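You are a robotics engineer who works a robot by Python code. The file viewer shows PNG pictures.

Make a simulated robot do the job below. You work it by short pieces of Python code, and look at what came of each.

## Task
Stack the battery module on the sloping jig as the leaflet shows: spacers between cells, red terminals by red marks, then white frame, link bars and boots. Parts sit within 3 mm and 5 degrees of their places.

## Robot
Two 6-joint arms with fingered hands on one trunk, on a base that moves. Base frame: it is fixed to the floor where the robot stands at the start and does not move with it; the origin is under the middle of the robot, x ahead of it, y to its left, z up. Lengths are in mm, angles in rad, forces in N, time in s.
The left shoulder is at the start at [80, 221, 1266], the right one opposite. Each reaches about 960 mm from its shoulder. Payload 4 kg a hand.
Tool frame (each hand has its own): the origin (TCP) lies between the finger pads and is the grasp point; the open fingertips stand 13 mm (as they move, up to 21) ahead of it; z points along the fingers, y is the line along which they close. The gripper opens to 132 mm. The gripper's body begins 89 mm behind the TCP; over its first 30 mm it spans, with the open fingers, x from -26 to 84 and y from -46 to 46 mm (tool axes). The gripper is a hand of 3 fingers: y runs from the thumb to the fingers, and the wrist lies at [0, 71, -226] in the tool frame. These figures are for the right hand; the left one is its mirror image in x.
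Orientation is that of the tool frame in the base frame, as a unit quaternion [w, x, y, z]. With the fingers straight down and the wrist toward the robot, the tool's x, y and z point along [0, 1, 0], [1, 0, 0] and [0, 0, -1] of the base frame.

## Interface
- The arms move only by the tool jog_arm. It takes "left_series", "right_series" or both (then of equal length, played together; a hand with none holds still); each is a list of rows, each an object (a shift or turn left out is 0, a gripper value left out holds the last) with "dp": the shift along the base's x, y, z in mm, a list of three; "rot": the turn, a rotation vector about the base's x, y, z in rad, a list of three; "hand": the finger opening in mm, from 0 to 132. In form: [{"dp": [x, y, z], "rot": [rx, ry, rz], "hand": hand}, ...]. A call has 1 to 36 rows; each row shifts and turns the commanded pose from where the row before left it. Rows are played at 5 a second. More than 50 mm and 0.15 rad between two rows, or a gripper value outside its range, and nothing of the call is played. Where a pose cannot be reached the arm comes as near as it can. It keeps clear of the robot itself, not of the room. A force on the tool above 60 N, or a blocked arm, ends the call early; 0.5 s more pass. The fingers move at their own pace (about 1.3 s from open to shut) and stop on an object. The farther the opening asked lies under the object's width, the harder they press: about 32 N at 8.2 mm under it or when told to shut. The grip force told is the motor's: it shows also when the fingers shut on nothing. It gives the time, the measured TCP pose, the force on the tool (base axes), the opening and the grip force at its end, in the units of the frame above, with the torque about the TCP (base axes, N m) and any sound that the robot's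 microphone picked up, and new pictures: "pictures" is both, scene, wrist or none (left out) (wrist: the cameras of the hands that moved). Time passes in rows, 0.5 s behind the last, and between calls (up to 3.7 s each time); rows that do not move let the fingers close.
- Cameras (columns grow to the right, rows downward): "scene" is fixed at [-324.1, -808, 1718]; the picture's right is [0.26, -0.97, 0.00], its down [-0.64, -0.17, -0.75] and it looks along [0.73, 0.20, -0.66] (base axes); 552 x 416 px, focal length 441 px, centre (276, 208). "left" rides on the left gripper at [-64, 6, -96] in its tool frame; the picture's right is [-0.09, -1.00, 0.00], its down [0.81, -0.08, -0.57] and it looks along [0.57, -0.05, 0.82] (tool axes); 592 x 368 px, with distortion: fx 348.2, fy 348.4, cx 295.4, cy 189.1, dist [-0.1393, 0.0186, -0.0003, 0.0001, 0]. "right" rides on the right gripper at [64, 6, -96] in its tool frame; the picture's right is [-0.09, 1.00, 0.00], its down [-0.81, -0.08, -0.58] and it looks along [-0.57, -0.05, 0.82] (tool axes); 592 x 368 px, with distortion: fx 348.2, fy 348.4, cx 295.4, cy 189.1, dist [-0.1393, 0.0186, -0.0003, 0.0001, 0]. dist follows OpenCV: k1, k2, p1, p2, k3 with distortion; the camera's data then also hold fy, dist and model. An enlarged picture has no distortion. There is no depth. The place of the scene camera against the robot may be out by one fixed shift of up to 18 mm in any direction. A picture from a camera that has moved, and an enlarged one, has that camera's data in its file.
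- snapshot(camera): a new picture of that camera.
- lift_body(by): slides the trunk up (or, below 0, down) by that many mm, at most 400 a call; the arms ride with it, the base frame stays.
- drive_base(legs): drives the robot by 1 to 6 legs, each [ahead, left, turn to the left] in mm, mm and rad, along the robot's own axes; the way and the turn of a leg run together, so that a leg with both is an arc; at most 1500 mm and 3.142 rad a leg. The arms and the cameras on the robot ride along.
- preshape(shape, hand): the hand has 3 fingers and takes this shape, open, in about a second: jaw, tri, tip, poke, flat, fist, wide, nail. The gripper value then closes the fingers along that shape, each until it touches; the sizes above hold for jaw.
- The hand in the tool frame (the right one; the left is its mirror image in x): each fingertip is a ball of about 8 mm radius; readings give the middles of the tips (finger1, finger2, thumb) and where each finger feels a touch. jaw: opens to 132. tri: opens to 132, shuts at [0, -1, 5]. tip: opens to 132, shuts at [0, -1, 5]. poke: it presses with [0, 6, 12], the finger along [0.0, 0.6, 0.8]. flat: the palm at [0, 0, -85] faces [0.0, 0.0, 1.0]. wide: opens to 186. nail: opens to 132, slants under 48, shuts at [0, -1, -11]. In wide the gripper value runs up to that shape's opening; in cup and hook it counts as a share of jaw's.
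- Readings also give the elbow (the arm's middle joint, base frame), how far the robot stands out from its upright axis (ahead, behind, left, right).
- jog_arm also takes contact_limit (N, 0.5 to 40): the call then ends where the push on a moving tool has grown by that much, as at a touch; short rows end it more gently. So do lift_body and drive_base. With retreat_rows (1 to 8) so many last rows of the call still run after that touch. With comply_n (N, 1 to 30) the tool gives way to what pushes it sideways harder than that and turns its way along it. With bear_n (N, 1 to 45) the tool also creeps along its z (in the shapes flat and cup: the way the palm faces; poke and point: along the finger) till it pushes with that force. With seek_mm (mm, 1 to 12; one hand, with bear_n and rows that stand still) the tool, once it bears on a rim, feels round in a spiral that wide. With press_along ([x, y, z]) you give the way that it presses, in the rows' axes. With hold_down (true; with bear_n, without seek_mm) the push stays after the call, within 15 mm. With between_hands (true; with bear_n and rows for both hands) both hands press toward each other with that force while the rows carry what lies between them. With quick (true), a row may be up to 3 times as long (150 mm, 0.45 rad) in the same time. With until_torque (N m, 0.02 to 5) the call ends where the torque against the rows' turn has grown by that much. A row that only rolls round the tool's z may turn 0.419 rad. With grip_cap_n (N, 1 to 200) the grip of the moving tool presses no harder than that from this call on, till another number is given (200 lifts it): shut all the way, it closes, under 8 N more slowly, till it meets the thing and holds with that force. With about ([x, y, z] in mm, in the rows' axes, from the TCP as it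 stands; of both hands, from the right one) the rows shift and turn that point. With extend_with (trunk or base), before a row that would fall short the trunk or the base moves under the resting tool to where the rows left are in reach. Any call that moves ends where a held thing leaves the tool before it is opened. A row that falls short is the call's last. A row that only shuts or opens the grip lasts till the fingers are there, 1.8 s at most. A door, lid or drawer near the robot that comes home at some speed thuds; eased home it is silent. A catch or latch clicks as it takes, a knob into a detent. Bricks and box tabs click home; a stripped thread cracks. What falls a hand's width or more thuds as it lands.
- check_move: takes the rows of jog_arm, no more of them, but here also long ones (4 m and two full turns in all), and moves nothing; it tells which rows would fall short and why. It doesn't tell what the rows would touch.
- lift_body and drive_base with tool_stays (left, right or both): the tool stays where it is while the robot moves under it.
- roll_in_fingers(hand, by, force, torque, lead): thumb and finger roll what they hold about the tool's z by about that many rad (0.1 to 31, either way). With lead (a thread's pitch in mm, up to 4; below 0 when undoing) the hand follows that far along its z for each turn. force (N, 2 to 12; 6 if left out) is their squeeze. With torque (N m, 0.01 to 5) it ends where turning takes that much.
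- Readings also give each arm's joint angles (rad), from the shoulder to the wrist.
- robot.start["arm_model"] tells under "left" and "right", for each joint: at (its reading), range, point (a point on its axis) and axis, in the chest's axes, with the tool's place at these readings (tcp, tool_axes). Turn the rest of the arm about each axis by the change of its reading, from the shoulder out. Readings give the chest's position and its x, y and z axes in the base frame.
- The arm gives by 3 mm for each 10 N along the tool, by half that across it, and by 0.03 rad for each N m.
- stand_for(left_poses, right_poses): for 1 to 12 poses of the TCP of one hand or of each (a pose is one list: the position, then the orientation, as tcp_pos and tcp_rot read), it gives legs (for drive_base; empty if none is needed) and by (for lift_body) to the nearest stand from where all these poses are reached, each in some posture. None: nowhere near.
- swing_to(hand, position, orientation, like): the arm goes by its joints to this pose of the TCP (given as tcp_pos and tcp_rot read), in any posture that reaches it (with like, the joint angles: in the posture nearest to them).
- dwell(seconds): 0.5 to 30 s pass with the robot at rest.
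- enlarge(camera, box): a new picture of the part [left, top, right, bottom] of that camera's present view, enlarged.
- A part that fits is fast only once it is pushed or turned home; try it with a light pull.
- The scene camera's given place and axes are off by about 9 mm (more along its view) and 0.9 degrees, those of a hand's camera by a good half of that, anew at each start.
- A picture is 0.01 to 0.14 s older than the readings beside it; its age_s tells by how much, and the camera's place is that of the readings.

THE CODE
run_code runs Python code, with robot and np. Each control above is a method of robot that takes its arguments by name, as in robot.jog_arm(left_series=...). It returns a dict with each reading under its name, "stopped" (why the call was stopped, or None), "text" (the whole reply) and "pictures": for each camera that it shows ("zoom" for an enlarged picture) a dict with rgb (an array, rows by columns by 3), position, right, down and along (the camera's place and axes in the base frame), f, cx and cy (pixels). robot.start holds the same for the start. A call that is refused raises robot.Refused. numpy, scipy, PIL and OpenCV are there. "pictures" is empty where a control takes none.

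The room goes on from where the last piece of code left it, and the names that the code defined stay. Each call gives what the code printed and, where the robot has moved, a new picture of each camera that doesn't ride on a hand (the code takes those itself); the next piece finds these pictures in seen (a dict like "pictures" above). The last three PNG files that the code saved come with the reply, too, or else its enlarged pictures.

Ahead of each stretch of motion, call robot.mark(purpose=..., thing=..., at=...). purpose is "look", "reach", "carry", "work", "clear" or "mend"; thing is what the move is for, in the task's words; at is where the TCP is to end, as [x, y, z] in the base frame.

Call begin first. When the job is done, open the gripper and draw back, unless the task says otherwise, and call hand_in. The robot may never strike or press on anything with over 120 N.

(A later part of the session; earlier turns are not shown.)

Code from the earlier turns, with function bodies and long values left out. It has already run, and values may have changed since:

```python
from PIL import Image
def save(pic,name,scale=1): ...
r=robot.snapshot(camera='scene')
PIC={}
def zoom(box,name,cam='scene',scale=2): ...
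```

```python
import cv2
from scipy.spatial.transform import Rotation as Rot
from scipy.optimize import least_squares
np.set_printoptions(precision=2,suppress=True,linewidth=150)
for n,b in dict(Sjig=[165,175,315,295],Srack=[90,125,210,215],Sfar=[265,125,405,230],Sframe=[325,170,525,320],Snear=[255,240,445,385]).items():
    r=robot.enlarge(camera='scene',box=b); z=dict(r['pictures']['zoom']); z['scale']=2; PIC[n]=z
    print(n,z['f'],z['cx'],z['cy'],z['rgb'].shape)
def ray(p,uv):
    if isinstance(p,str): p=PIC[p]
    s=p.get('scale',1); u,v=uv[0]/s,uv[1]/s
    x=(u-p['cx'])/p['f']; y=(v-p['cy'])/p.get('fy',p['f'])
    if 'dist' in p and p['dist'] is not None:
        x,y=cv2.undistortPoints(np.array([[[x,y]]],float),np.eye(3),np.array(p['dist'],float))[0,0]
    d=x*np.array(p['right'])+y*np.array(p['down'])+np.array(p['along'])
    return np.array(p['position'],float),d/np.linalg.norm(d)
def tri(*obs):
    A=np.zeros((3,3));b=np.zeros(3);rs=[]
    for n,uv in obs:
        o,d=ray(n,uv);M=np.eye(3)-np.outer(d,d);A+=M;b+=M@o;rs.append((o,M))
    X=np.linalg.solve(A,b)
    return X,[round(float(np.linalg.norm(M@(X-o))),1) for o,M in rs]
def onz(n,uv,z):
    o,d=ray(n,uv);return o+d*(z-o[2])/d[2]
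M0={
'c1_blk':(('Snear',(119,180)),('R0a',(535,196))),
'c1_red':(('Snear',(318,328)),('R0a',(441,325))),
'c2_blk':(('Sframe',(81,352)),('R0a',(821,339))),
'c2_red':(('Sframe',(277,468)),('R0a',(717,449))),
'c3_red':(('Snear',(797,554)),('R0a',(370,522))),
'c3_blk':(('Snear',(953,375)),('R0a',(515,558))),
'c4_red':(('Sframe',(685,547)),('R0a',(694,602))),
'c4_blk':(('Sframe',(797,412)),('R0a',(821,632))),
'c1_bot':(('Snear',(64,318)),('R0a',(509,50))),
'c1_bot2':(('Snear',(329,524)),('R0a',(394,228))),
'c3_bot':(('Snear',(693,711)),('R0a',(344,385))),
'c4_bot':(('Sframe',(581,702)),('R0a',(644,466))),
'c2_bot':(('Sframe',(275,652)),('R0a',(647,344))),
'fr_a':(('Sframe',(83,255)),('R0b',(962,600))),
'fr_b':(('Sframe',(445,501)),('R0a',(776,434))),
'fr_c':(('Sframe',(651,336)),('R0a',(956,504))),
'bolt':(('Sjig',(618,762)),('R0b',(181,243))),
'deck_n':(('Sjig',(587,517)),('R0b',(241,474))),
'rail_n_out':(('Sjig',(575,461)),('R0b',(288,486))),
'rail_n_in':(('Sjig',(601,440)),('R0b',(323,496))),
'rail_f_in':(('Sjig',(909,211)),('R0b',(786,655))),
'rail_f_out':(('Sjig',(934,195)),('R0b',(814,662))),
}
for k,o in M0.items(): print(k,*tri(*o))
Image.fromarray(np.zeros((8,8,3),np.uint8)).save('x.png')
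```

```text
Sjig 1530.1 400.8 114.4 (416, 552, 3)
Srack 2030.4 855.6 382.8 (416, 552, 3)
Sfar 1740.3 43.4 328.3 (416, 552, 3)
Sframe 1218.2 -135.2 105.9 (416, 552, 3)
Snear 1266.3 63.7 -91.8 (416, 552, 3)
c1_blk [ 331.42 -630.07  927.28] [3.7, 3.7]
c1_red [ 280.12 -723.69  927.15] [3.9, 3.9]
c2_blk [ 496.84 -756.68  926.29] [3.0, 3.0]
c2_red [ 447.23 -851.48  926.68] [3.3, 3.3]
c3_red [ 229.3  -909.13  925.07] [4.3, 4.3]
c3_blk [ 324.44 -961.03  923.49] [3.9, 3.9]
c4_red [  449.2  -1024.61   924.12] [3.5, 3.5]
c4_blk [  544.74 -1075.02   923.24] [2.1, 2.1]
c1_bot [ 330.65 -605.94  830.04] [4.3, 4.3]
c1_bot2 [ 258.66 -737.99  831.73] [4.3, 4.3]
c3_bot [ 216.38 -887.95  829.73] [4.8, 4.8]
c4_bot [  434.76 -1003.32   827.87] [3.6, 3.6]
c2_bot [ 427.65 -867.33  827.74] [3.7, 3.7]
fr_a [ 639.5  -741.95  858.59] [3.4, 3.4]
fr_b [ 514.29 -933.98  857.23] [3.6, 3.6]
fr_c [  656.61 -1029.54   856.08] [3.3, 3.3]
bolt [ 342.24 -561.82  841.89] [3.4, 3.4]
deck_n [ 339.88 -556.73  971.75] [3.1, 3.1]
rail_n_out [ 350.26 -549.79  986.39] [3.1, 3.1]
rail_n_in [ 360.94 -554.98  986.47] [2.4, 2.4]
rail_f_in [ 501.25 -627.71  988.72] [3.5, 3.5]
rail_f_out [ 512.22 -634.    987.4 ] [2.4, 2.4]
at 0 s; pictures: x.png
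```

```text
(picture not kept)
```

```python
import os
os.remove('x.png')
ZT=829
r=robot.snapshot(camera='scene'); z=dict(r['pictures']['scene']); z['scale']=2.5; PIC['S']=z
for k,(n,uv,zz) in dict(
 tab_nl=('S',(190,437),ZT),tab_fr=('S',(1315,612),ZT),tab_n=('S',(930,1035),ZT),tab_far=('S',(720,335),ZT),tab_r=('S',(1015,1037),ZT),tab_l=('S',(455,305),ZT),
 leaf_bl=('S',(438,375),ZT),leaf_br=('S',(655,500),ZT),leaf_foot=('Sfar',(130,305),ZT),
 c5_blk=('Sfar',(123,538),926),c5_red=('Sfar',(311,402),926),c6_red=('Sfar',(564,406),926),c6_blk=('Sfar',(764,303),926),
 c6_bot=('Sfar',(527,640),ZT),c6_bot1=('Sfar',(481,607),ZT),c6_bot2=('Sfar',(796,491),ZT),
 bar1=('Sfar',(266,163),ZT+3),bar1a=('Sfar',(235,156),ZT+3),bar1b=('Sfar',(297,168),ZT+3),bar2a=('Sfar',(124,229),ZT+3),bar2b=('Sfar',(194,224),ZT+3),
 bar3=('Sfar',(975,548),ZT+3),bar4a=('Sframe',(895,394),ZT+3),bar4b=('Sframe',(953,429),ZT+3),bar5a=('Snear',(524,523),ZT+3),bar5b=('Snear',(544,594),ZT+3),
 boot_r=('Sfar',(612,324),ZT),
 ep1_b0=('Srack',(555,797),ZT+4),ep1_b1=('Srack',(919,584),ZT+4),ep2_b=('Srack',(150,487),ZT+4),
 sp1=('Srack',(472,733),ZT+4),sp2=('Srack',(402,680),ZT+4),sp3=('Srack',(333,628),ZT+4),sp4=('Srack',(268,577),ZT+4),sp5=('Srack',(204,528),ZT+4),
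 rack0=('Srack',(620,806),ZT),rack1=('Srack',(914,633),ZT),
 jb0=('Sjig',(68,375),ZT+10),jb1=('Sjig',(623,800),ZT+10),jb2=('Sjig',(994,498),ZT+10),
 ).items(): print(k,onz(n,uv,zz))
def above(n,uv,P):
    o,d=ray(n,uv); t=np.dot(np.array(P[:2])-o[:2],d[:2])/np.dot(d[:2],d[:2]); return o+t*d
print(above('Srack',(497,574),onz('Srack',(555,797),ZT+4)))
print(above('Srack',(415,512),onz('Srack',(472,733),ZT+4)))
print(above('S',(500,162),onz('S',(438,375),ZT)))
```

```text
tab_nl [640.33 142.71 829.  ]
tab_fr [  683.32 -1257.81   829.  ]
tab_n [ 101.67 -891.36  829.  ]
tab_far [1071.43 -478.77  829.  ]
tab_r [ 117.69 -956.85  829.  ]
tab_l [1048.77  -56.64  829.  ]
leaf_bl [ 862.   -114.05  829.  ]
leaf_br [ 677.07 -493.05  829.  ]
leaf_foot [ 881.53 -502.66  829.  ]
c5_blk [ 611.02 -569.44  926.  ]
c5_red [ 707.31 -617.32  926.  ]
c6_red [ 729.59 -709.53  926.  ]
c6_blk [ 815.53 -774.13  926.  ]
c6_bot [ 705.98 -707.71  829.  ]
c6_bot1 [ 720.83 -686.92  829.  ]
c6_bot2 [ 826.45 -798.29  829.  ]
bar1 [1001.78 -536.    832.  ]
bar1a [1003.75 -520.91  832.  ]
bar1b [1001.44 -550.65  832.  ]
bar2a [ 933.14 -486.46  832.  ]
bar2b [ 945.14 -515.81  832.  ]
bar3 [ 804.51 -871.49  832.  ]
bar4a [  667.4  -1153.37   832.  ]
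bar4b [  649.09 -1179.26   832.  ]
bar5a [ 274.74 -811.81  832.  ]
bar5b [ 244.85 -824.1   832.  ]
boot_r [ 922.29 -708.15  829.  ]
ep1_b0 [ 534.17 -184.97  833.  ]
ep1_b1 [ 668.25 -255.31  833.  ]
ep2_b [648.    32.72 833.  ]
sp1 [ 556.09 -143.35  833.  ]
sp2 [ 574.74 -107.31  833.  ]
sp3 [593.57 -70.77 833.  ]
sp4 [612.84 -34.73 833.  ]
sp5 [631.77   1.46 833.  ]
rack0 [ 539.56 -204.8   829.  ]
rack1 [ 647.33 -261.96  829.  ]
jb0 [ 474.09 -279.46  839.  ]
jb1 [ 324.7  -566.79  839.  ]
jb2 [ 505.19 -663.31  839.  ]
[ 533.87 -184.55  926.42]
[ 556.43 -143.8   925.75]
[ 914.35 -225.33 1136.16]
at 0 s; pictures: none, as the robot has not moved
```

```python
AM=robot.start['arm_model']
def Rq(q): return Rot.from_quat([q[1],q[2],q[3],q[0]]).as_matrix()
def qR(R): q=Rot.from_matrix(R).as_quat(); return [q[3],q[0],q[1],q[2]]
def rv(v): return Rot.from_rotvec(np.array(v,float)).as_matrix()
def orth(R): U_,_,Vt=np.linalg.svd(R); return U_@Vt
C0=np.array(robot.start['chest axes']).T
IDX=[0,1,3,4,5,6]
MOD={}
for h in('left','right'):
    m=AM[h]
    # level the model (first axis vertical)
    MOD[h]=dict(q0=np.array(m['at'])[IDX],rng=np.array(m['range'])[IDX],P=(np.array(m['point'])@C0.T)[IDX],
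                A=np.array([C0@a/np.linalg.norm(a) for a in np.array(m['axis'])[IDX]]),tcp=C0@np.array(m['tcp']),R=orth(C0@np.array(m['tool_axes']).T))
def rod(a,t):
    K=np.array([[0,-a[2],a[1]],[a[2],0,-a[0]],[-a[1],a[0],0]]); return np.eye(3)+np.sin(t)*K+(1-np.cos(t))*K@K
def fk(h,q):
    m=MOD[h];R=np.eye(3);t=np.zeros(3);P=[];A=[]
    for i in range(6):
        P.append(R@m['P'][i]+t);A.append(R@m['A'][i])
        Ri=rod(m['A'][i],q[i]-m['q0'][i]); t=t+R@(m['P'][i]-Ri@m['P'][i]); R=R@Ri
    return R@m['tcp']+t,R@m['R'],np.array(P),np.array(A)
for h in MOD:
    p,R,P,A=fk(h,np.zeros(6)); print(h,p);print(R);print(P);print(A)
    print('in tool',(P[4:]-p)@R,A[4:]@R)
TH=np.radians(-27.5)
U=np.array([np.cos(TH),np.sin(TH),0]);V=np.array([-np.sin(TH),np.cos(TH),0]);Z=np.array([0,0,1.])
RT=np.array([U,V,Z]).T
def T(p): return np.array(p,float)@RT   # base -> table
def B(p): return RT@np.array(p,float)
def onplane(n,uv,P0,N):
    o,d=ray(n,uv); return o+d*np.dot(np.array(P0)-o,N)/np.dot(d,N)
bl=onz('S',(438,375),ZT)
print('leaf bl',T(bl),'tl',T(onplane('S',(500,162),bl,V)))
br=onz('Sjig',(697,160),ZT);print(T(br))
print('tr',T(onz('S',(741,263),T(onplane('S',(500,162),bl,V))[2])))
print('foot',T(onz('Sfar',(130,305),ZT)))
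for zz in(200,300,400): print(zz,[onz('S',uv,zz) for uv in[(140,940),(335,995),(360,1035),(112,992),(20,1020)]])
print('leg',T(onz('S',(368,808),0)))
```

```text
left [ 166.84  220.33 -935.12]
[[ 0.    0.77  0.64]
 [ 1.   -0.   -0.  ]
 [-0.    0.64 -0.77]]
[[  75.93  220.34  103.77]
 [  75.89  220.31    0.17]
 [ 113.87  220.36 -374.87]
 [  75.93  220.31 -484.33]
 [  75.96  220.4  -716.87]
 [  75.98  220.38 -786.86]]
[[ 0.  0.  1.]
 [-0. -1.  0.]
 [-0. -1.  0.]
 [-0. -0.  1.]
 [-0. -1. -0.]
 [-0.  0.  1.]]
in tool [[   0.06   70.68 -225.6 ]
 [   0.04   25.7  -171.98]] [[-1.    0.    0.  ]
 [-0.    0.64 -0.77]]
right [ 166.81 -221.39 -935.25]
[[ 0.    0.77  0.64]
 [ 1.   -0.   -0.  ]
 [-0.    0.64 -0.77]]
[[  75.93 -221.36  103.75]
 [  75.9  -221.3     0.15]
 [ 113.89 -221.34 -374.91]
 [  76.   -221.37 -484.4 ]
 [  75.98 -221.37 -716.94]
 [  76.   -221.39 -786.97]]
[[ 0.  0. -1.]
 [-0. -1.  0.]
 [-0. -1.  0.]
 [-0. -0. -1.]
 [-0. -1.  0.]
 [-0. -0. -1.]]
in tool [[  -0.02   70.74 -225.62]
 [  -0.03   25.75 -171.96]] [[-1.    0.    0.  ]
 [-0.   -0.64  0.77]]
leaf bl [817.27 296.86 829.  ] tl [ 971.86  296.86 1096.33]
[ 832.64 -115.74  829.  ]
tr [ 978.65 -126.07 1096.33]
foot [1014.03  -38.82  829.  ]
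200 [array([241.8 , 172.69, 200.  ]), array([ 242.19, -141.17,  200.  ]), array([ 201.08, -201.33,  200.  ]), array([164.73, 162.7 , 200.  ]), array([ 97.97, 259.73, 200.  ])]
300 [array([204.52, 108.08, 300.  ]), array([ 204.88, -185.1 ,  300.  ]), array([ 166.49, -241.3 ,  300.  ]), array([132.53,  98.76, 300.  ]), array([ 70.16, 189.4 , 300.  ])]
400 [array([167.24,  43.48, 400.  ]), array([ 167.58, -229.03,  400.  ]), array([ 131.89, -281.26,  400.  ]), array([100.32,  34.81, 400.  ]), array([ 42.36, 119.06, 400.  ])]
leg [544.21 350.14   0.  ]
at 0 s; pictures: none, as the robot has not moved
```

```python
dn=tri(*M0['deck_n'])[0]; rn=tri(*M0['rail_n_out'])[0]; rf=tri(*M0['rail_f_in'])[0]
print(T(dn),T(rn),T(tri(*M0['rail_n_in'])[0]),T(rf),T(tri(*M0['rail_f_out'])[0]))
d0=onplane('Sjig',(102,356),dn,U); r0=onplane('Sjig',(123,317),rn,U)
print(T(d0),T(r0))
for a,b in((d0,dn),(r0,rn)):
    d=T(b-a); print(np.degrees(np.arctan2(d[2],-d[1])),np.linalg.norm(d))
for uv in[(140,324),(163,331),(224,349),(250,357),(316,377),(343,386)]:
    print(np.linalg.norm(onplane('Sjig',uv,rn,U)-r0))
L1=np.hypot(38,375.05);L2=np.hypot(38,342);a1=np.arctan2(38,375.05);a2=np.arctan2(-38,342)
def Rz(t): return rod(Z,t)
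R00={h:fk(h,np.zeros(6))[1] for h in MOD}
WT=np.array([0,70.7,-225.6])
def ik(h,p,R,stand):
    """p,R in world (any frame), stand=(x,y,heading,chest z) in the same frame; list of joint solutions"""
    Rb=Rz(stand[2]); pc=Rb.T@(p-np.array([stand[0],stand[1],stand[3]])); Rc=Rb.T@R
    sg=1 if h=='left' else -1
    S=np.array([75.9,220.3 if h=='left' else -221.3,0.15]); w=pc+Rc@WT-S
    out=[]
    yaw=np.arctan2(w[1],w[0]); r=np.hypot(w[0],w[1])
    for yaw,r in((yaw,r),(yaw-np.pi*np.sign(yaw),-r)):
        D=np.hypot(r,w[2]); c=(D*D-L1*L1-L2*L2)/(2*L1*L2)
        if abs(c)>1: continue
        e=np.arccos(c); q4=e+a1-a2
        q2=np.arctan2(r,-w[2])-np.arctan2(L2*np.sin(e),L1+L2*np.cos(e))-a1
        R3=Rz(yaw)@rod(np.array([0,-1.,0]),q2+q4)
        M=R3.T@Rc@R00[h].T  # = Rz(a) Ry(-b) Rz(c)
        aa,bb,cc=Rot.from_matrix(orth(M)).as_euler('ZYZ')
        wrap=lambda t:(t+np.pi)%(2*np.pi)-np.pi
        for A_,B_,C_ in((aa,bb,cc),(wrap(aa+np.pi),-bb,wrap(cc+np.pi))):
            out.append(np.array([sg*yaw,q2,q4,sg*A_,-B_,sg*C_]))
    return out
def margin(h,q): r=MOD[h]['rng']; return np.min(np.minimum(q-r[:,0],r[:,1]-q))
st=(4.9,1.1,0,1264.1)
for h in MOD:
    print(ik(h,np.array(robot.start[h+'_tcp_pos']),Rq(robot.start[h+'_tcp_rot']),st),MOD[h]['q0'])
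```

```text
[ 558.55 -336.89  971.75] [ 564.55 -325.94  986.39] [ 576.42 -325.61  986.47] [ 734.46 -325.33  988.72] [ 747.09 -325.85  987.4 ]
[558.55 -43.31 852.79] [564.55 -55.32 878.02]
22.05908297572569 316.76480207116583
21.822762061922077 291.511505737937
12.26973834075776
29.42217006286103
73.52295895883819
91.5255319648945
135.5994889140532
152.71687715225062
[array([ 0.31,  0.64,  0.98, -0.22, -1.79, -0.28]), array([0.31, 0.64, 0.98, 2.92, 1.79, 2.86]), array([-2.83, -1.57,  0.98,  2.84, -0.79, -0.01]), array([-2.83, -1.57,  0.98, -0.3 ,  0.79,  3.13])] [ 0.31  0.63  0.99 -0.22 -1.8  -0.28]
[array([ 0.07,  1.39,  2.28, -3.09, -1.91,  3.1 ]), array([ 0.07,  1.39,  2.28,  0.05,  1.91, -0.04]), array([-3.07, -3.51,  2.28,  3.09, -1.93, -0.08]), array([-3.07, -3.51,  2.28, -0.05,  1.93,  3.07])] [ 0.08  1.4   2.29  0.05  1.9  -0.04]
at 0 s; pictures: none, as the robot has not moved
```

```python
def Rzy(z,y):
    z=np.array(z,float);z/=np.linalg.norm(z);y=np.array(y,float);y-=z*(y@z);y/=np.linalg.norm(y);return np.array([np.cross(y,z),y,z]).T
def Ry(t): return rod(np.array([0,1.,0]),t)
def Rx(t): return rod(np.array([1.,0,0]),t)
rad=np.radians
SL=rad(22); sT=np.array([0,-np.cos(SL),np.sin(SL)]); nT=np.array([0,np.sin(SL),np.cos(SL)])
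cells={'c1':(M0['c1_blk'],M0['c1_red']),'c2':(M0['c2_blk'],M0['c2_red']),'c3':(M0['c3_blk'],M0['c3_red']),'c4':(M0['c4_blk'],M0['c4_red'])}
CE={k:(T(tri(*v[0])[0]),T(tri(*v[1])[0])) for k,v in cells.items()}
CE['c5']=(T(onz('Sfar',(123,538),926)),T(onz('Sfar',(311,402),926)))
CE['c6']=(T(onz('Sfar',(764,303),926)),T(onz('Sfar',(564,406),926)))
for k,(b_,r_) in CE.items(): d=r_-b_; print(k,(b_+r_)/2,np.linalg.norm(d),np.degrees(np.arctan2(d[1],d[0])))
def armpts(h,q,stand):
    p,R,P,A=fk(h,q); Rb=Rz(stand[2]); o=np.array([stand[0],stand[1],stand[3]])
    return P@Rb.T+o,Rb@p+o,Rb@R
def best(h,p,R,stand):
    s=[(margin(h,q),q) for q in ik(h,np.array(p,float),R,stand)]
    s=[x for x in s if x[0]>0]
    return s
def show(h,name,p,R,stand):
    s=best(h,p,R,stand)
    if not s: print(' ',name,'--none'); return
    for m,q in s:
        P,_,_=armpts(h,q,stand); print(' ',name,q,'m %.2f'%m,'elbow',P[2].round(),'wrist',P[4].round())
J0=np.array([655,-70,863.])
def tasks(stand):
    print('STAND',stand)
    for k,(b_,r_) in CE.items():
        c=(b_+r_)/2; d=(r_-b_);d[2]=0;d/=np.linalg.norm(d)
        x=d if k in('c1','c2','c5') else -d
        show('right',k,c-[0,0,20],Rzy([0,0,-1],np.cross([0,0,-1],x)),stand)
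    for s_ in(25,190):
        show('right','jig%d'%s_,J0+s_*sT+80*nT,Rzy(-nT,sT),stand)
        show('left','jigL%d'%s_,J0+s_*sT+80*nT,Rzy(-nT,-sT),stand)
    for b_ in(88,330): show('left','rack%d'%b_,[635,b_,910],Rzy([0,0,-1],[0,1,0]),stand)
tasks((250,-250,0,1400))
tasks((320,-250,0,1380))
```

```text
c1 [ 583.77 -459.21  927.21] 106.75370906271357 -91.22233412794287
c2 [ 789.99 -495.27  926.49] 106.99941286488917 -90.12021805079615
c3 [ 677.36 -701.58  924.28] 108.38921197170215 178.88823384171073
c4 [ 925.56 -701.72  923.68] 108.02811247028474 179.6788439686503
c5 [ 858.68 -221.97  926.  ] 107.5358641606584 1.0596641274364031
c6 [1027.81 -301.28  926.  ] 107.50817454839064 170.57185638773987
STAND (250, -250, 0, 1400)
  c1 --none
  c2 --none
  c3 --none
  c4 --none
  c5 [-0.32  0.53  1.26  0.66 -1.55  1.94] m 0.46 elbow [ 536. -401. 1095.] wrist [ 860. -293. 1132.]
  c5 [-0.32  0.53  1.26 -2.48  1.55 -1.2 ] m 0.38 elbow [ 536. -401. 1095.] wrist [ 860. -293. 1132.]
  c6 --none
  jig25 [-0.91  0.49  1.48  0.19 -1.71  2.54] m 0.30 elbow [ 453. -306. 1086.] wrist [ 655.  -44. 1182.]
  jigL25 --none
  jig190 --none
  jigL190 [-0.11 -0.02  2.21  1.11 -1.76  2.17] m 0.24 elbow [ 356.  -33. 1024.] wrist [ 655.  -66. 1191.]
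  jigL190 [-0.11 -0.02  2.21 -2.03  1.76 -0.97] m 0.24 elbow [ 356.  -33. 1024.] wrist [ 655.  -66. 1191.]
  rack88 --none
  rack330 --none
STAND (320, -250, 0, 1380)
  c1 --none
  c2 --none
  c3 --none
  c4 --none
  c5 [-0.37  0.35  1.59  0.65 -1.65  2.07] m 0.36 elbow [ 550. -412. 1041.] wrist [ 860. -293. 1132.]
  c5 [-0.37  0.35  1.59 -2.49  1.65 -1.07] m 0.36 elbow [ 550. -412. 1041.] wrist [ 860. -293. 1132.]
  c6 [-0.16  0.75  0.93  0.66 -1.45  1.89] m 0.56 elbow [ 677. -426. 1133.] wrist [1016. -371. 1132.]
  c6 [-0.16  0.75  0.93 -2.48  1.45 -1.25] m 0.38 elbow [ 677. -426. 1133.] wrist [1016. -371. 1132.]
  jig25 [-1.03  0.4   1.67  0.17 -1.8   2.66] m 0.21 elbow [ 490. -316. 1050.] wrist [ 655.  -44. 1182.]
  jigL25 --none
  jig190 --none
  jigL190 [-0.14 -0.17  2.43  1.1  -1.77  2.24] m 0.14 elbow [ 369.  -26. 1004.] wrist [ 655.  -66. 1191.]
  jigL190 [-0.14 -0.17  2.43 -2.04  1.77 -0.9 ] m 0.14 elbow [ 369.  -26. 1004.] wrist [ 655.  -66. 1191.]
  rack88 --none
  rack330 --none
at 0 s; pictures: none, as the robot has not moved
```

```python
def bm(h,p,R,stand):
    s=[margin(h,q) for q in ik(h,np.array(p,float),R,stand)]
    return max(s) if s else -9
def tasklist():
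    L=[]
    for k,(b_,r_) in CE.items():
        c=(b_+r_)/2; d=(r_-b_);d[2]=0;d/=np.linalg.norm(d)
        x=d if k in('c1','c2','c5') else -d
        L.append((k,'right',c-[0,0,20],Rzy([0,0,-1],np.cross([0,0,-1],x))))
    for s_ in(25,190):
        L.append(('jR%d'%s_,'right',J0+s_*sT+80*nT,Rzy(-nT,sT)))
        L.append(('jL%d'%s_,'left',J0+s_*sT+80*nT,Rzy(-nT,-sT)))
    for b_ in(88,330): L.append(('rk%d'%b_,'left',[635,b_,910],Rzy([0,0,-1],[0,1,0])))
    for b_ in(88,330): L.append(('rkR%d'%b_,'right',[635,b_,910],Rzy([0,0,-1],[0,-1,0])))
    return L
TL=tasklist()
print(' '*22,' '.join('%6s'%t[0] for t in TL))
for a in(200,300,380):
  for b in(-450,-300,-150,0):
    for zc in(1450,1580):
        st=(a,b,0,zc); print('%22s'%str(st),' '.join('%6.2f'%bm(t[1],t[2],t[3],st) if bm(t[1],t[2],t[3],st)>-5 else '     .' for t in TL))
```

```text
c1     c2     c3     c4     c5     c6   jR25   jL25  jR190  jL190   rk88  rk330  rkR88 rkR330
  (200, -450, 0, 1450)   0.56   0.27   0.10      .      .      .      .  -0.26   0.40  -0.10  -0.18      .      .      .
  (200, -450, 0, 1580)   0.80   0.42   0.39      .      .      .      .  -0.03   0.58   0.05   0.20      .      .      .
  (200, -300, 0, 1450)   0.16  -0.07  -0.07      .   0.62      .   0.53  -0.04   0.17   0.20  -0.14  -0.10   0.30      .
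  (200, -300, 0, 1580)   0.26  -0.05   0.25      .      .      .      .   0.14   0.51   0.37   0.18      .      .      .
  (200, -150, 0, 1450)   0.21   0.15  -0.08      .   0.50      .   0.33   0.27   0.01   0.51   0.06  -0.19   0.66      .
  (200, -150, 0, 1580)   0.32   0.26      .      .      .      .   0.69   0.45   0.37   0.71   0.35   0.15   0.76      .
     (200, 0, 0, 1450)   0.60   0.47      .      .   0.33      .   0.18   0.60  -0.12   0.76   0.32  -0.07   0.58   0.64
     (200, 0, 0, 1580)   0.81   0.70      .      .      .      .   0.54   0.79   0.24   0.99   0.61   0.23   0.90      .
  (300, -450, 0, 1450)   0.41   0.35   0.03   0.26   0.74      .      .  -0.42   0.31  -0.22  -0.33      .      .      .
  (300, -450, 0, 1580)   0.80   0.50   0.32   0.37      .      .      .  -0.20   0.41  -0.06   0.02      .      .      .
  (300, -300, 0, 1450)   0.23  -0.06  -0.19   0.20   0.60      .   0.37  -0.16   0.12   0.19  -0.25  -0.28   0.42      .
  (300, -300, 0, 1580)   0.54  -0.03   0.12      .   0.68      .   0.44   0.02   0.48   0.37   0.06   0.16      .      .
  (300, -150, 0, 1450)   0.24   0.22  -0.25      .   0.38   0.43   0.29   0.26  -0.00   0.40   0.02  -0.33   0.47      .
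  (300, -150, 0, 1580)   0.60   0.34   0.12      .   0.69      .   0.59   0.44   0.38   0.73   0.31   0.01   0.67      .
     (300, 0, 0, 1450)   0.45   0.55  -0.03      .   0.18      .   0.18   0.54  -0.13   0.61   0.37  -0.17   0.63   0.42
     (300, 0, 0, 1580)   0.82   0.75      .      .   0.49      .   0.56   0.88   0.26   0.92   0.67   0.13   0.87   0.61
  (380, -450, 0, 1450)   0.34   0.46  -0.01   0.15   0.77   0.51   0.19  -0.57   0.22  -0.35  -0.43      .      .      .
  (380, -450, 0, 1580)   0.56   0.63   0.29   0.46   0.48      .      .  -0.26   0.26  -0.18  -0.07      .      .      .
  (380, -300, 0, 1450)   0.15  -0.03  -0.29   0.03   0.57   0.68   0.24  -0.29   0.11   0.15  -0.35  -0.38   0.25      .
  (380, -300, 0, 1580)   0.41   0.01   0.03   0.40   0.88      .   0.29  -0.09   0.40   0.38  -0.02   0.02   0.21      .
  (380, -150, 0, 1450)   0.17   0.31  -0.36   0.08   0.35   0.48   0.29   0.27   0.03   0.24  -0.02  -0.43   0.31      .
  (380, -150, 0, 1580)   0.45   0.46   0.00      .   0.64   0.37   0.42   0.45   0.44   0.59   0.28  -0.08   0.46      .
     (380, 0, 0, 1450)   0.38   0.65  -0.19      .   0.11   0.35   0.24   0.39  -0.08   0.47   0.28  -0.26   0.50   0.26
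     (380, 0, 0, 1580)   0.53   0.86      .      .   0.41      .   0.62   0.78   0.33   0.76   0.67   0.06   0.69   0.42
at 0 s; pictures: none, as the robot has not moved
```

```python
def pitch(h,R,phi):
    # lean the fingers toward the camera side's opposite... tool z swings toward the camera's side
    return R@Ry(phi if h=='right' else -phi)
def bm2(h,p,R,stand):
    s=[min(margin(h,q),q[2]-0.45) for q in ik(h,np.array(p,float),R,stand) if q[4]<0]
    return max(s) if s else -9
for ph in(15,30):
  print('pitch',ph);print(' '*22,' '.join('%6s'%t[0] for t in TL))
  for a in(250,320,380):
    for b in(-300,-220,-150):
      for zc in(1480,1560):
        st=(a,b,0,zc); vals=[bm2(t[1],t[2],pitch(t[1],t[3],rad(ph) if t[0] not in('c1','c2') else 0),st) for t in TL]
        print('%22s'%str(st),' '.join('%6.2f'%v if v>-5 else '     .' for v in vals))
print('neighbour edge',[T(onz('S',uv,ZT)) for uv in[(165,428),(60,345)]])
print('left tcp',T(robot.start['left_tcp_pos']))
```

```text
pitch 15
                           c1     c2     c3     c4     c5     c6   jR25   jL25  jR190  jL190   rk88  rk330  rkR88 rkR330
  (250, -300, 0, 1480)   0.27  -0.06   0.06   0.29   0.74      .   0.52   0.08   0.35   0.39  -0.01  -0.08   0.35      .
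  (250, -300, 0, 1560)   0.35  -0.05   0.24      .   0.40      .   0.51   0.18   0.57   0.56   0.17   0.17      .      .
  (250, -220, 0, 1480)  -0.06   0.01  -0.01      .   0.75      .   0.58   0.30   0.31   0.41   0.13  -0.11   0.51      .
  (250, -220, 0, 1560)  -0.04   0.04   0.18      .   0.58      .   0.60   0.40   0.54   0.63   0.30   0.09   0.46      .
  (250, -150, 0, 1480)   0.33   0.20  -0.03      .   0.65      .   0.52   0.52   0.28   0.47   0.29  -0.10   0.58      .
  (250, -150, 0, 1560)   0.42   0.27   0.18      .   0.66      .   0.70   0.63   0.52   0.68   0.46   0.09   0.66      .
  (320, -300, 0, 1480)   0.29  -0.05  -0.04   0.30   0.84   0.40   0.40  -0.04   0.33   0.25  -0.11  -0.18   0.29      .
  (320, -300, 0, 1560)   0.51  -0.03   0.15   0.35   0.73      .   0.38   0.07   0.56   0.48   0.08   0.05   0.05      .
  (320, -220, 0, 1480)   0.02   0.04  -0.11   0.29   0.73   0.51   0.47   0.24   0.31   0.27   0.05  -0.22   0.35      .
  (320, -220, 0, 1560)   0.05   0.08   0.08      .   0.87  -0.01   0.46   0.34   0.55   0.49   0.23  -0.01   0.38      .
  (320, -150, 0, 1480)   0.31   0.26  -0.13   0.03   0.63   0.55   0.51   0.42   0.25   0.33   0.26  -0.20   0.42      .
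  (320, -150, 0, 1560)   0.54   0.34   0.07      .   0.81   0.08   0.55   0.64   0.44   0.55   0.42  -0.00   0.45      .
  (380, -300, 0, 1480)   0.25  -0.02  -0.13   0.21   0.84   0.74   0.29  -0.18   0.31   0.15  -0.20  -0.26   0.15      .
  (380, -300, 0, 1560)   0.39  -0.00   0.06   0.40   0.93   0.40   0.27  -0.06   0.41   0.39  -0.01  -0.03   0.11      .
  (380, -220, 0, 1480)   0.23   0.09  -0.20   0.17   0.74   0.79   0.35   0.14   0.29   0.18  -0.04  -0.30   0.20      .
  (380, -220, 0, 1560)   0.32   0.13  -0.01   0.39   0.93   0.52   0.33   0.24   0.48   0.41   0.14  -0.09   0.19      .
  (380, -150, 0, 1480)   0.26   0.34  -0.22   0.19   0.63   0.70   0.41   0.34   0.16   0.24   0.19  -0.29   0.26      .
  (380, -150, 0, 1560)   0.43   0.43  -0.01      .   0.81   0.55   0.40   0.54   0.36   0.47   0.36  -0.08   0.26      .
pitch 30
                           c1     c2     c3     c4     c5     c6   jR25   jL25  jR190  jL190   rk88  rk330  rkR88 rkR330
  (250, -300, 0, 1480)   0.27  -0.06   0.18   0.54   0.89   0.08   0.55   0.22   0.53   0.33   0.10  -0.02   0.27      .
  (250, -300, 0, 1560)   0.35  -0.05   0.34   0.01   0.57      .   0.49   0.31   0.74   0.57   0.26   0.20      .      .
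  (250, -220, 0, 1480)  -0.06   0.01   0.09   0.24   0.98   0.27   0.64   0.50   0.43   0.36   0.27  -0.04   0.40      .
  (250, -220, 0, 1560)  -0.04   0.04   0.26      .   0.72      .   0.60   0.58   0.62   0.59   0.43   0.14   0.31      .
  (250, -150, 0, 1480)   0.33   0.20   0.06      .   0.88   0.33   0.71   0.51   0.31   0.42   0.49  -0.01   0.50      .
  (250, -150, 0, 1560)   0.42   0.27   0.24      .   0.79      .   0.70   0.75   0.51   0.65   0.63   0.16   0.46      .
  (320, -300, 0, 1480)   0.29  -0.05   0.06   0.43   1.01   0.61   0.43   0.06   0.50   0.22  -0.03  -0.13   0.11      .
  (320, -300, 0, 1560)   0.51  -0.03   0.22   0.52   0.83   0.18   0.35   0.16   0.57   0.46   0.14   0.08  -0.00      .
  (320, -220, 0, 1480)   0.02   0.04  -0.03   0.38   0.89   0.72   0.50   0.40   0.32   0.25   0.14  -0.16   0.22      .
  (320, -220, 0, 1560)   0.05   0.08   0.14   0.20   0.96   0.34   0.44   0.48   0.52   0.49   0.30   0.03   0.09      .
  (320, -150, 0, 1480)   0.31   0.26  -0.06   0.33   0.83   0.75   0.57   0.41   0.20   0.32   0.40  -0.13   0.30      .
  (320, -150, 0, 1560)   0.54   0.34   0.12      .   1.02   0.39   0.52   0.57   0.41   0.55   0.54   0.04   0.20      .
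  (380, -300, 0, 1480)   0.25  -0.02  -0.06   0.34   0.86   0.88   0.31  -0.15   0.45   0.15  -0.17  -0.22  -0.03      .
  (380, -300, 0, 1560)   0.39  -0.00   0.11   0.51   0.99   0.57   0.23  -0.04   0.40   0.36   0.01   0.00   0.06      .
  (380, -220, 0, 1480)   0.23   0.09  -0.14   0.27   0.74   0.97   0.37   0.21   0.26   0.18  -0.02  -0.25   0.06      .
  (380, -220, 0, 1560)   0.32   0.13   0.04   0.45   1.00   0.67   0.29   0.30   0.47   0.43   0.14  -0.06  -0.10      .
  (380, -150, 0, 1480)   0.26   0.34  -0.16   0.26   0.68   0.92   0.41   0.34   0.13   0.26   0.22  -0.24   0.12      .
  (380, -150, 0, 1560)   0.43   0.43   0.03   0.16   0.94   0.71   0.34   0.42   0.35   0.50   0.36  -0.06  -0.01      .
neighbour edge [array([489.45, 465.68, 829.  ]), array([485.9 , 774.92, 829.  ])]
left tcp [405.83 711.26 734.6 ]
at 0 s; pictures: none, as the robot has not moved
```

```python
def bm3(h,p,R,stand):
    s=[min(margin(h,q),(q[2]-0.35)*0.6) for q in ik(h,np.array(p,float),R,stand) if q[4]<0 and q[5]>-1]
    return max(s) if s else -1
TL2=[t for t in TL if not t[0].startswith('rkR')]
def ev(st,ph=25,dz=(0,100)):
    return [min(bm3(t[1],np.array(t[2])+[0,0,d],pitch(t[1],t[3],rad(ph) if t[0] not in('c1','c2') else 0),st) for d in dz) for t in TL2]
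res=[]
for a in(240,280,320):
  for b in(-220,-180,-140,-100):
    for hd in(-0.3,-0.15,0,0.15):
      for zc in(1520,1575):
        v=ev((a,b,hd,zc)); res.append((sorted(v)[0],sorted(v)[1],(a,b,hd,zc),v))
print(' '*26,' '.join('%6s'%t[0] for t in TL2))
for k in(0,1):
  res.sort(key=lambda x:-x[k])
  for x in res[:8]: print('%26s'%str(x[2]),' '.join('%6.2f'%v for v in x[3]))
  print()
```

```text
c1     c2     c3     c4     c5     c6   jR25   jL25  jR190  jL190   rk88  rk330
   (320, -220, 0.15, 1575)   0.24   0.11  -0.13   0.17   0.66   0.31   0.38   0.43   0.25   0.29   0.19  -0.13
   (280, -220, 0.15, 1520)   0.10   0.06  -0.17   0.23   0.70   0.34   0.46   0.38   0.20   0.23   0.14  -0.18
      (320, -220, 0, 1575)   0.01   0.04  -0.07   0.03   0.59   0.15   0.44   0.34   0.32   0.23   0.11  -0.19
   (280, -180, 0.15, 1520)   0.13   0.16  -0.19   0.06   0.67   0.35   0.45   0.36   0.12   0.27   0.24  -0.16
      (280, -220, 0, 1520)  -0.05   0.00  -0.11   0.13   0.63   0.18   0.49   0.32   0.26   0.16   0.07  -0.24
   (320, -220, 0.15, 1520)   0.07   0.08  -0.24   0.16   0.65   0.47   0.41   0.30   0.14   0.15   0.08  -0.24
   (320, -180, 0.15, 1520)   0.09   0.20  -0.26   0.15   0.62   0.48   0.43   0.28   0.06   0.19   0.20  -0.23
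   (320, -140, 0.15, 1520)   0.13   0.31  -0.26   0.07   0.60   0.49   0.43   0.28  -0.01   0.24   0.26  -0.20

      (320, -220, 0, 1575)   0.01   0.04  -0.07   0.03   0.59   0.15   0.44   0.34   0.32   0.23   0.11  -0.19
   (280, -220, 0.15, 1575)   0.14   0.08  -0.06  -1.00   0.58   0.11   0.48   0.46   0.31   0.37   0.25  -0.07
   (280, -100, 0.15, 1575)   0.37   0.41  -0.07  -1.00   0.63   0.13   0.52   0.52   0.13   0.51   0.46   0.02
   (280, -180, 0.15, 1575)   0.29   0.20  -0.08  -1.00   0.61   0.14   0.53   0.51   0.24   0.40   0.35  -0.05
   (280, -140, 0.15, 1575)   0.32   0.31  -0.08  -1.00   0.62   0.15   0.59   0.51   0.18   0.45   0.48  -0.02
      (280, -220, 0, 1520)  -0.05   0.00  -0.11   0.13   0.63   0.18   0.49   0.32   0.26   0.16   0.07  -0.24
   (240, -220, 0.15, 1520)   0.03   0.04  -0.11  -1.00   0.63   0.14   0.49   0.42   0.26   0.33   0.18  -0.11
  (320, -220, -0.15, 1520)  -0.11  -0.02  -0.11   0.20   0.64   0.20   0.49   0.14   0.26   0.03  -0.11  -0.35
at 0 s; pictures: none, as the robot has not moved
```

```python
from scipy.spatial.transform import Slerp
LAST=dict(robot.start)
def upd(r):
    for k,v in r.items():
        if k not in('pictures','text'): LAST[k]=v
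    return r
def cur(h): return np.array(LAST[h+'_tcp_pos'],float),orth(Rq(LAST[h+'_tcp_rot']))
def curT(h): p,R=cur(h); return T(p),RT.T@R
def qcur(h): return np.array(LAST[h+'_joint angles'])[IDX]
def standT():
    c=T(LAST['chest position']); x=np.array(LAST['chest axes'])[0]; return (c[0],c[1],np.arctan2(x[1],x[0])-TH,c[2])
def ang(Ra,Rb): return np.linalg.norm(Rot.from_matrix(Rb@Ra.T).as_rotvec())
def path(h,wps,start=None,W=2.0,op0=None):
    """wps: dicts p,R (bench frame), v mm/row, w rad/row, g opening, wait rows -> list of (p,R,g) one per row"""
    p,R=start if start is not None else curT(h)
    g=op0 if op0 is not None else GC[h]
    ts=[0];ps=[p];Rs=[R];gs=[g]
    for w in wps:
        p2=np.array(w.get('p',ps[-1]),float);R2=w.get('R',Rs[-1]);g2=w.get('g',gs[-1])
        dt=max(np.linalg.norm(p2-ps[-1])/w.get('v',42),ang(Rs[-1],R2)/w.get('w',0.13),w.get('wait',0.05))
        ts.append(ts[-1]+dt);ps.append(p2);Rs.append(R2);gs.append(g2)
    ts=np.array(ts);n=int(np.ceil(ts[-1]+W-1e-6));ts=ts*(n-W)/ts[-1] if n>W else ts
    sl=Slerp(ts,Rot.from_matrix(np.array(Rs)));ps=np.array(ps);out=[]
    for i in range(1,n+1):
        tt=np.clip(i-np.linspace(0,W,13),0,ts[-1])
        out.append((np.array([np.interp(tt,ts,ps[:,k]).mean() for k in range(3)]),sl(tt).mean().as_matrix(),float(np.interp(min(i,ts[-1]),ts,gs))))
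    return [(p,R,g)]+out
GC={'left':132.,'right':132.}
def rows(pa):
    out=[]
    for (p0,R0,g0),(p1,R1,g1) in zip(pa[:-1],pa[1:]):
        r={'dp':[float(x) for x in B(p1-p0)],'rot':[float(x) for x in B(Rot.from_matrix(R1@R0.T).as_rotvec())]}
        if abs(g1-g0)>1e-6: r['hand']=float(g1)
        out.append(r)
    return out
def follow(h,pa,st=None,q=None):
    st=st or standT(); q=qcur(h) if q is None else q; Q=[]
    for p,R,g in pa:
        s=ik(h,p,R,st)
        if not s: Q.append(None); continue
        s=[x+2*np.pi*np.round((q-x)/2/np.pi) for x in s]
        q=min(s,key=lambda x:np.abs(x-q).sum()); Q.append(q)
    return Q
def report(h,pa,st=None,q=None):
    st=st or standT(); Q=follow(h,pa,st,q)
    ok=[x for x in Q if x is not None]
    ms=[margin(h,x) for x in ok]; i=int(np.argmin(ms))
    el=min(armpts(h,x,st)[0][2][2] for x in ok)
    print(h,'rows',len(pa)-1,'unreach',len(Q)-len(ok),'min margin %.2f at %d'%(ms[i],i),ok[i],'min q4 %.2f'%min(x[2] for x in ok),'max dq %.2f'%np.abs(np.diff(np.array(ok),axis=0)).max(),'elbow z %.0f'%el,'end',ok[-1])
    return ok[-1]
SA=(300,-130,0.05,1570)
RL0=pitch('left',Rzy([0,0,-1],[0,1,0]),rad(30)); RR0=pitch('right',Rzy([0,0,-1],[0,-1,0]),rad(30))
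for h,p,R in(('left',[610,200,1100],RL0),('left',[610,230,1130],pitch('left',RL0,rad(10))),('right',[720,-330,1180],pitch('right',RR0,rad(10))),('right',[720,-330,1250],pitch('right',RR0,rad(15)))):
    show(h,'ready',p,R,SA)
def restand(p,R,s_from,s_to):
    Rb=Rz(s_to[2]-s_from[2]); o1=np.array([s_from[0],s_from[1],s_from[3]]);o2=np.array([s_to[0],s_to[1],s_to[3]])
    return Rb@(np.array(p)-o1)+o2,Rb@R
print(standT())
pl,Rl=restand([610,200,1100],RL0,SA,standT()); pr,Rr=restand([700,-330,1250],pitch('right',RR0,rad(15)),SA,standT())
print(pl,pr,B(pl),B(pr))
pa=path('left',[dict(p=pl,R=Rl)]); report('left',pa)
print(robot.check_move(left_series=rows(pa))['text'])
```

```text
ready --none
  ready --none
  ready [ 0.33 -0.42  2.52  0.85 -1.61  1.29] m 0.04 elbow [ 273. -315. 1212.] wrist [ 575. -401. 1353.]
  ready [ 0.33 -0.42  2.52 -2.29  1.61 -1.85] m 0.04 elbow [ 273. -315. 1212.] wrist [ 575. -401. 1353.]
  ready --none
(np.float64(3.8384296080147493), np.float64(3.23828012134771), np.float64(0.4799655442984406), np.float64(1264.1))
[148.07 432.42 794.1 ] [450.8  -11.82 944.1 ] [331.01 315.19 794.1 ] [ 394.4  -218.64  944.1 ]
left rows 15 unreach 0 min margin -0.18 at 8 [ 0.49  0.1   1.87  0.44 -2.18  0.44] min q4 0.98 max dq 0.15 elbow z 888 end [ 0.88 -0.4   2.34  0.93 -2.1   0.87]
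left hand would fall short: row 4, 5, 6, 7, 8, 9, 10, 11, 12, 13, 14 (row 4: joint 5 at its end (1 is at the shoulder); short by 16.0 mm and 0.07 rad; the last pose is in reach with the trunk moved by 200.0 mm; with extend_with the robot looks for a place from which the rows are in reach)
left fingertips at the last pose, as now bent (base frame): [[347.0, 387.0, 797.0], [326.0, 388.0, 785.0], [329.0, 239.0, 792.0]]
at 0 s; pictures: scene
```

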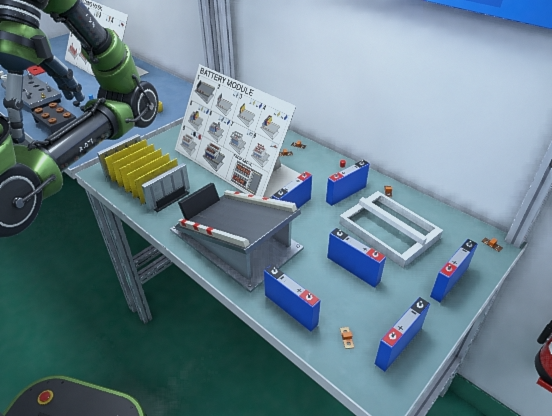

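```python
def tiltR(h,t):  # part leaning toward the stop by t
    n=np.array([0,np.sin(t),np.cos(t)]); s=np.array([0,-np.cos(t),np.sin(t)])
    return Rzy(-n,s if h=='right' else -s)
def job_pts(name,ph):
    ph=rad(ph)
    if name.startswith('rk'):
        h='left'; b_=float(name[2:]); G=np.array([635,b_,912.]); RG=pitch(h,tiltR(h,0),ph)
        pts=[(G,RG),(G+[0,0,60],RG),(G+[0,-10,105],pitch(h,tiltR(h,rad(-8)),ph))]
    elif name.startswith('c'):
        h='right'; b_,r_=CE[name]; c=(b_+r_)/2; d=r_-b_; d[2]=0; d/=np.linalg.norm(d); x=d if name in('c1','c2','c5') else -d
        G=c-[0,0,18]; RG=pitch(h,Rzy([0,0,-1],np.cross([0,0,-1],x)),ph)
        pts=[(G,RG),(G+[0,0,70],RG)]
        pts.append((G+[0,30,170],Rx(rad(-12))@RG if name in('c3','c4') else RG))
    else:
        h='right' if name[1]=='R' else 'left'; s_=float(name[2:]); G=J0+s_*sT+80*nT; RG=pitch(h,tiltR(h,rad(10)),ph)
        pts=[(G,RG),(G+[0,-10,110],RG)]
    return h,pts
names=['c1','c2','c3','c4','c5','c6','jR25','jR180','jL10','jL190','rk88','rk207','rk330']
def evs(st,ph):
    o=[]
    for n in names:
        h,pts=job_pts(n,ph); o.append(min(bm3(h,p,R,st) for p,R in pts))
    return o
for ph in(20,35):
  res=[]
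  for a in(180,220,260,300):
    for b in(-300,-240,-180,-120,-60):
      for hd in(-0.15,0,0.15,0.3):
        v=evs((a,b,hd,1570),ph); res.append(((a,b,hd),v))
  print('pitch',ph);print(' '*20,' '.join('%6s'%t for t in names))
  for excl in([],['c4'],['c3','c4'],['rk330','c6'],['rk330','c6','c2','c1','jL10','jR25']):
    res.sort(key=lambda x:-min(v for n,v in zip(names,x[1]) if n not in excl))
    for x in res[:3]: print('%20s'%str(x[0]),' '.join('%6.2f'%v for v in x[1]))
    print()
```

```text
pitch 20
                         c1     c2     c3     c4     c5     c6   jR25  jR180   jL10  jL190   rk88  rk207  rk330
  (180, -300, -0.15)  -0.69  -0.90   0.17  -1.00  -1.00  -1.00   0.27   0.53   0.18   0.34   0.12   0.01   0.02
    (180, -180, 0.3)  -0.92  -0.03  -0.06  -1.00   0.45  -1.00   0.64   0.29   0.55   0.69   0.41   0.26   0.16
  (180, -120, -0.15)  -0.08  -0.07  -1.00  -1.00  -1.00  -1.00   0.64   0.36   0.51   0.51   0.45   0.22   0.05

     (260, -60, 0.3)   0.12   0.39  -0.17  -1.00   0.37   0.10   0.29   0.05   0.61   0.73   0.54   0.39   0.18
    (260, -120, 0.3)   0.08   0.23  -0.18  -1.00   0.47   0.16   0.38   0.07   0.57   0.61   0.50   0.28   0.10
    (300, -60, 0.15)   0.10   0.36  -0.19  -1.00   0.40   0.19   0.30   0.04   0.45   0.56   0.39   0.35   0.08

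    (260, -120, 0.3)   0.08   0.23  -0.18  -1.00   0.47   0.16   0.38   0.07   0.57   0.61   0.50   0.28   0.10
     (260, -60, 0.3)   0.12   0.39  -0.17  -1.00   0.37   0.10   0.29   0.05   0.61   0.73   0.54   0.39   0.18
    (300, -60, 0.15)   0.10   0.36  -0.19  -1.00   0.40   0.19   0.30   0.04   0.45   0.56   0.39   0.35   0.08

  (300, -300, -0.15)  -0.63  -0.84   0.06  -0.04   0.36  -1.00   0.50   0.50   0.03   0.09  -0.05  -0.16  -0.15
      (300, -300, 0)  -0.59  -0.98   0.02   0.21   0.46  -1.00   0.45   0.42   0.12   0.15   0.02  -0.10  -0.11
    (260, -120, 0.3)   0.08   0.23  -0.18  -1.00   0.47   0.16   0.38   0.07   0.57   0.61   0.50   0.28   0.10

   (260, -300, 0.15)  -0.71  -1.17   0.01   0.12   0.46  -1.00   0.48   0.41   0.22   0.32   0.14   0.01  -0.01
   (300, -300, 0.15)  -0.55  -1.14  -0.04   0.21   0.55   0.10   0.39   0.34   0.19   0.23   0.08  -0.05  -0.07
    (260, -300, 0.3)  -0.83  -1.27  -0.05   0.22   0.55   0.05   0.43   0.32   0.26   0.40   0.18   0.05   0.04

pitch 35
                         c1     c2     c3     c4     c5     c6   jR25  jR180   jL10  jL190   rk88  rk207  rk330
   (300, -300, 0.15)  -0.54  -1.00   0.07   0.37   0.58   0.24   0.25   0.33   0.36   0.19   0.17   0.03  -0.01
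  (180, -300, -0.15)  -0.62  -1.00   0.35  -1.00  -1.00  -1.00   0.33   0.69   0.36   0.29   0.23   0.11   0.03
      (180, -300, 0)  -0.64  -1.00   0.31  -1.00   0.13  -1.00   0.42   0.60   0.44   0.36   0.31   0.17   0.00

    (260, -60, 0.15)   0.15   0.06  -0.05  -1.00   0.62   0.12   0.35   0.08   0.50   0.61   0.44   0.45   0.24
       (300, -60, 0)   0.00   0.01  -0.07  -1.00   0.63   0.18   0.36   0.07   0.38   0.48   0.33   0.36   0.08
    (300, -60, 0.15)   0.15   0.12  -0.12  -1.00   0.54   0.31   0.30   0.03   0.43   0.55   0.38   0.39   0.17

    (260, -60, 0.15)   0.15   0.06  -0.05  -1.00   0.62   0.12   0.35   0.08   0.50   0.61   0.44   0.45   0.24
     (260, -60, 0.3)   0.16   0.19  -1.00  -1.00   0.57   0.26   0.29   0.04   0.57   0.68   0.50   0.51   0.31
    (300, -60, 0.15)   0.15   0.12  -0.12  -1.00   0.54   0.31   0.30   0.03   0.43   0.55   0.38   0.39   0.17

  (300, -300, -0.15)  -0.59  -0.71   0.23   0.19   0.42  -1.00   0.40   0.46   0.12   0.09  -0.01  -0.10  -0.10
      (300, -300, 0)  -0.57  -0.85   0.16   0.30   0.51  -1.00   0.32   0.39   0.26   0.14   0.08  -0.03  -0.06
      (260, -300, 0)  -0.59  -0.89   0.22   0.13   0.42  -1.00   0.43   0.45   0.34   0.20   0.17   0.04   0.00

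    (220, -300, 0.3)  -0.78  -1.25   0.13   0.14   0.51  -1.00   0.42   0.35   0.50   0.43   0.37   0.22  -1.00
   (260, -300, 0.15)  -0.56  -1.04   0.15   0.24   0.51  -1.00   0.36   0.37   0.41   0.27   0.25   0.10   0.06
    (260, -300, 0.3)  -0.64  -1.21   0.06   0.30   0.58   0.22   0.30   0.30   0.46   0.34   0.31   0.16   0.11
at 0 s; pictures: none, as the robot has not moved
```

```python
import time
def ikq(h,p,R,st):
    # fast: front solution, both wrist families
    Rb=Rz(st[2]); pc=Rb.T@(p-np.array([st[0],st[1],st[3]])); Rc=Rb.T@R
    sg=1 if h=='left' else -1
    w=pc+Rc@WT-np.array([75.9,220.3 if h=='left' else -221.3,0.15])
    yaw=np.arctan2(w[1],w[0]); r=np.hypot(w[0],w[1]); c=(r*r+w[2]**2-L1*L1-L2*L2)/(2*L1*L2)
    if abs(c)>1: return None
    e=np.arccos(c); q4=e+a1-a2; q2=np.arctan2(r,-w[2])-np.arctan2(L2*np.sin(e),L1+L2*np.cos(e))-a1
    M=(Rz(yaw)@Ry(-(q2+q4))).T@Rc@R00[h].T
    return np.array([sg*yaw,q2,q4,sg*np.arctan2(M[1,2],M[0,2]),-np.arccos(np.clip(M[2,2],-1,1)),sg*np.arctan2(M[2,1],-M[2,0])])
def cm(h,poses,st):
    m=9;q0=None
    for p,R in poses:
        q=ikq(h,p,R,st)
        if q is None: return -1
        if q0 is not None: q=q+2*np.pi*np.round((q0-q)/2/np.pi)
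        q0=q; m=min(m,margin(h,q),(q[2]-0.35)*0.6,(-q[4]-0.15))
    return m
def cellposes(k,yawg,ph,s_,yawp=0):
    # yaw 0: y=-v ; +90: y=+u ; -90: y=-u ; 180: y=+v
    b_,r_=CE[k]; G=(b_+r_)/2-[0,0,18]; R0=pitch('right',tiltR('right',0),rad(ph))
    P=J0+s_*sT+80*nT; out=[(G,Rz(rad(yawg))@R0)]
    top=max(1085 if G[1]<-400 else 1030,P[2]+40)
    G1=np.array([G[0],G[1]+20,top]);P1=np.array([P[0],P[1]-25,top])
    tl=rad(10)
    for f in np.linspace(0,1,5): out.append((G1*(1-f)+P1*f,Rx(-tl*(0.5+f/2))@Rz(rad(yawg*(1-f)+yawp*f))@R0))
    out.append((P,Rx(-tl)@Rz(rad(yawp))@R0)); return out
opts=[('c1',-90),('c1',90),('c2',-90),('c2',90),('c3',0),('c3',180),('c4',0),('c4',180),('c5',0),('c6',-9)]
t0=time.time()
print(' '*12,' '.join('%10s'%('%s/%d'%o) for o in opts))
for a_s in(330,390,450):
  for b_s in(-600,-520,-440,-360,-280):
    row=[]
    for k,yg in opts:
        bestv=max((cm('right',cellposes(k,yg,ph,120),(a_s-76,b_s+221,0,1570)),ph) for ph in(-15,0,15,30))
        row.append('%5.2f(%3d)'%bestv)
    print('%12s'%str((a_s,b_s)),' '.join(row))
print(time.time()-t0)
```

```text
c1/-90      c1/90     c2/-90      c2/90       c3/0     c3/180       c4/0     c4/180       c5/0      c6/-9
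 (330, -600) -0.85( 15) -0.47( 30) -0.85( 15) -0.44( 30)  0.22( 30) -0.60(  0)  0.24( 30) -0.48(-15)  0.23( 30) -1.00( 30)
 (330, -520) -0.43(-15) -0.62( 30) -0.23(-15) -0.52( 30)  0.06( 30) -0.59( 30)  0.01( 30) -0.54(-15)  0.39( 30) -1.00( 30)
 (330, -440) -0.01(-15) -0.72(  0) -0.04(-15) -0.55(  0) -0.05( 30) -0.68( 30) -1.00( 30) -1.00( 30)  0.48( 30) -1.00( 30)
 (330, -360)  0.14(  0) -0.67(  0)  0.12(  0) -0.53( 15) -0.10( 30) -0.62(-15) -1.00( 30) -1.00( 30)  0.47( 30) -1.00( 30)
 (330, -280)  0.17( 30) -0.68( 15)  0.28( 15) -0.56(  0) -0.10( 30) -0.57(  0) -1.00( 30) -1.00( 30)  0.45( 15) -1.00( 30)
 (390, -600) -0.73( 15) -0.43( 30) -0.73( 15) -0.50( 30)  0.15( 30) -0.61(  0)  0.38( 30) -0.56(  0)  0.38( 30) -1.00( 30)
 (390, -520) -0.54(-15) -0.62( 30) -0.23(-15) -0.59( 30) -0.04( 30) -0.62( 30)  0.29( 30) -0.62(  0)  0.48( 30)  0.07( 30)
 (390, -440)  0.04(-15) -0.71(  0) -0.02(-15) -0.63(  0) -0.15( 30) -0.71( 30)  0.09( 30) -0.63(-15)  0.53( 15)  0.20( 30)
 (390, -360)  0.09(-15) -0.65(  0)  0.16(  0) -0.61( 15) -0.20( 30) -0.65(-15) -1.00( 30) -0.58(-15)  0.40( 15)  0.24( 30)
 (390, -280)  0.11( 30) -0.68(  0)  0.19( 15) -0.62( 15) -0.20( 30) -0.57(  0) -1.00( 30) -1.00( 30)  0.33( 15)  0.21( 30)
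 (450, -600) -0.61( 15) -0.36( 30) -0.61( 15) -0.54( 30)  0.04( 30) -0.62(  0)  0.23( 30) -0.54( 15)  0.33(  0)  0.23( 30)
 (450, -520) -0.68( 30) -0.57( 15) -0.24(-15) -0.64( 30) -0.16( 30) -0.63( 30)  0.22( 30) -0.63( 15)  0.41(  0)  0.30( 30)
 (450, -440) -0.02(-15) -0.66(  0)  0.03(-15) -0.67(-15) -0.26( 30) -0.71( 15)  0.14( 30) -0.69(-15)  0.46(  0)  0.38( 30)
 (450, -360)  0.04(-15) -0.62(  0)  0.19(  0) -0.66( 15) -0.30( 30) -0.65(-15) -1.00( 30) -0.62(-15)  0.35(  0)  0.31( 30)
 (450, -280)  0.06( 30) -0.64(  0)  0.16(  0) -0.66( 30) -0.30( 30) -0.55(  0) -1.00( 30) -0.60(-15)  0.24(  0)  0.24( 30)
0.6621465682983398
at 0 s; pictures: none, as the robot has not moved
```

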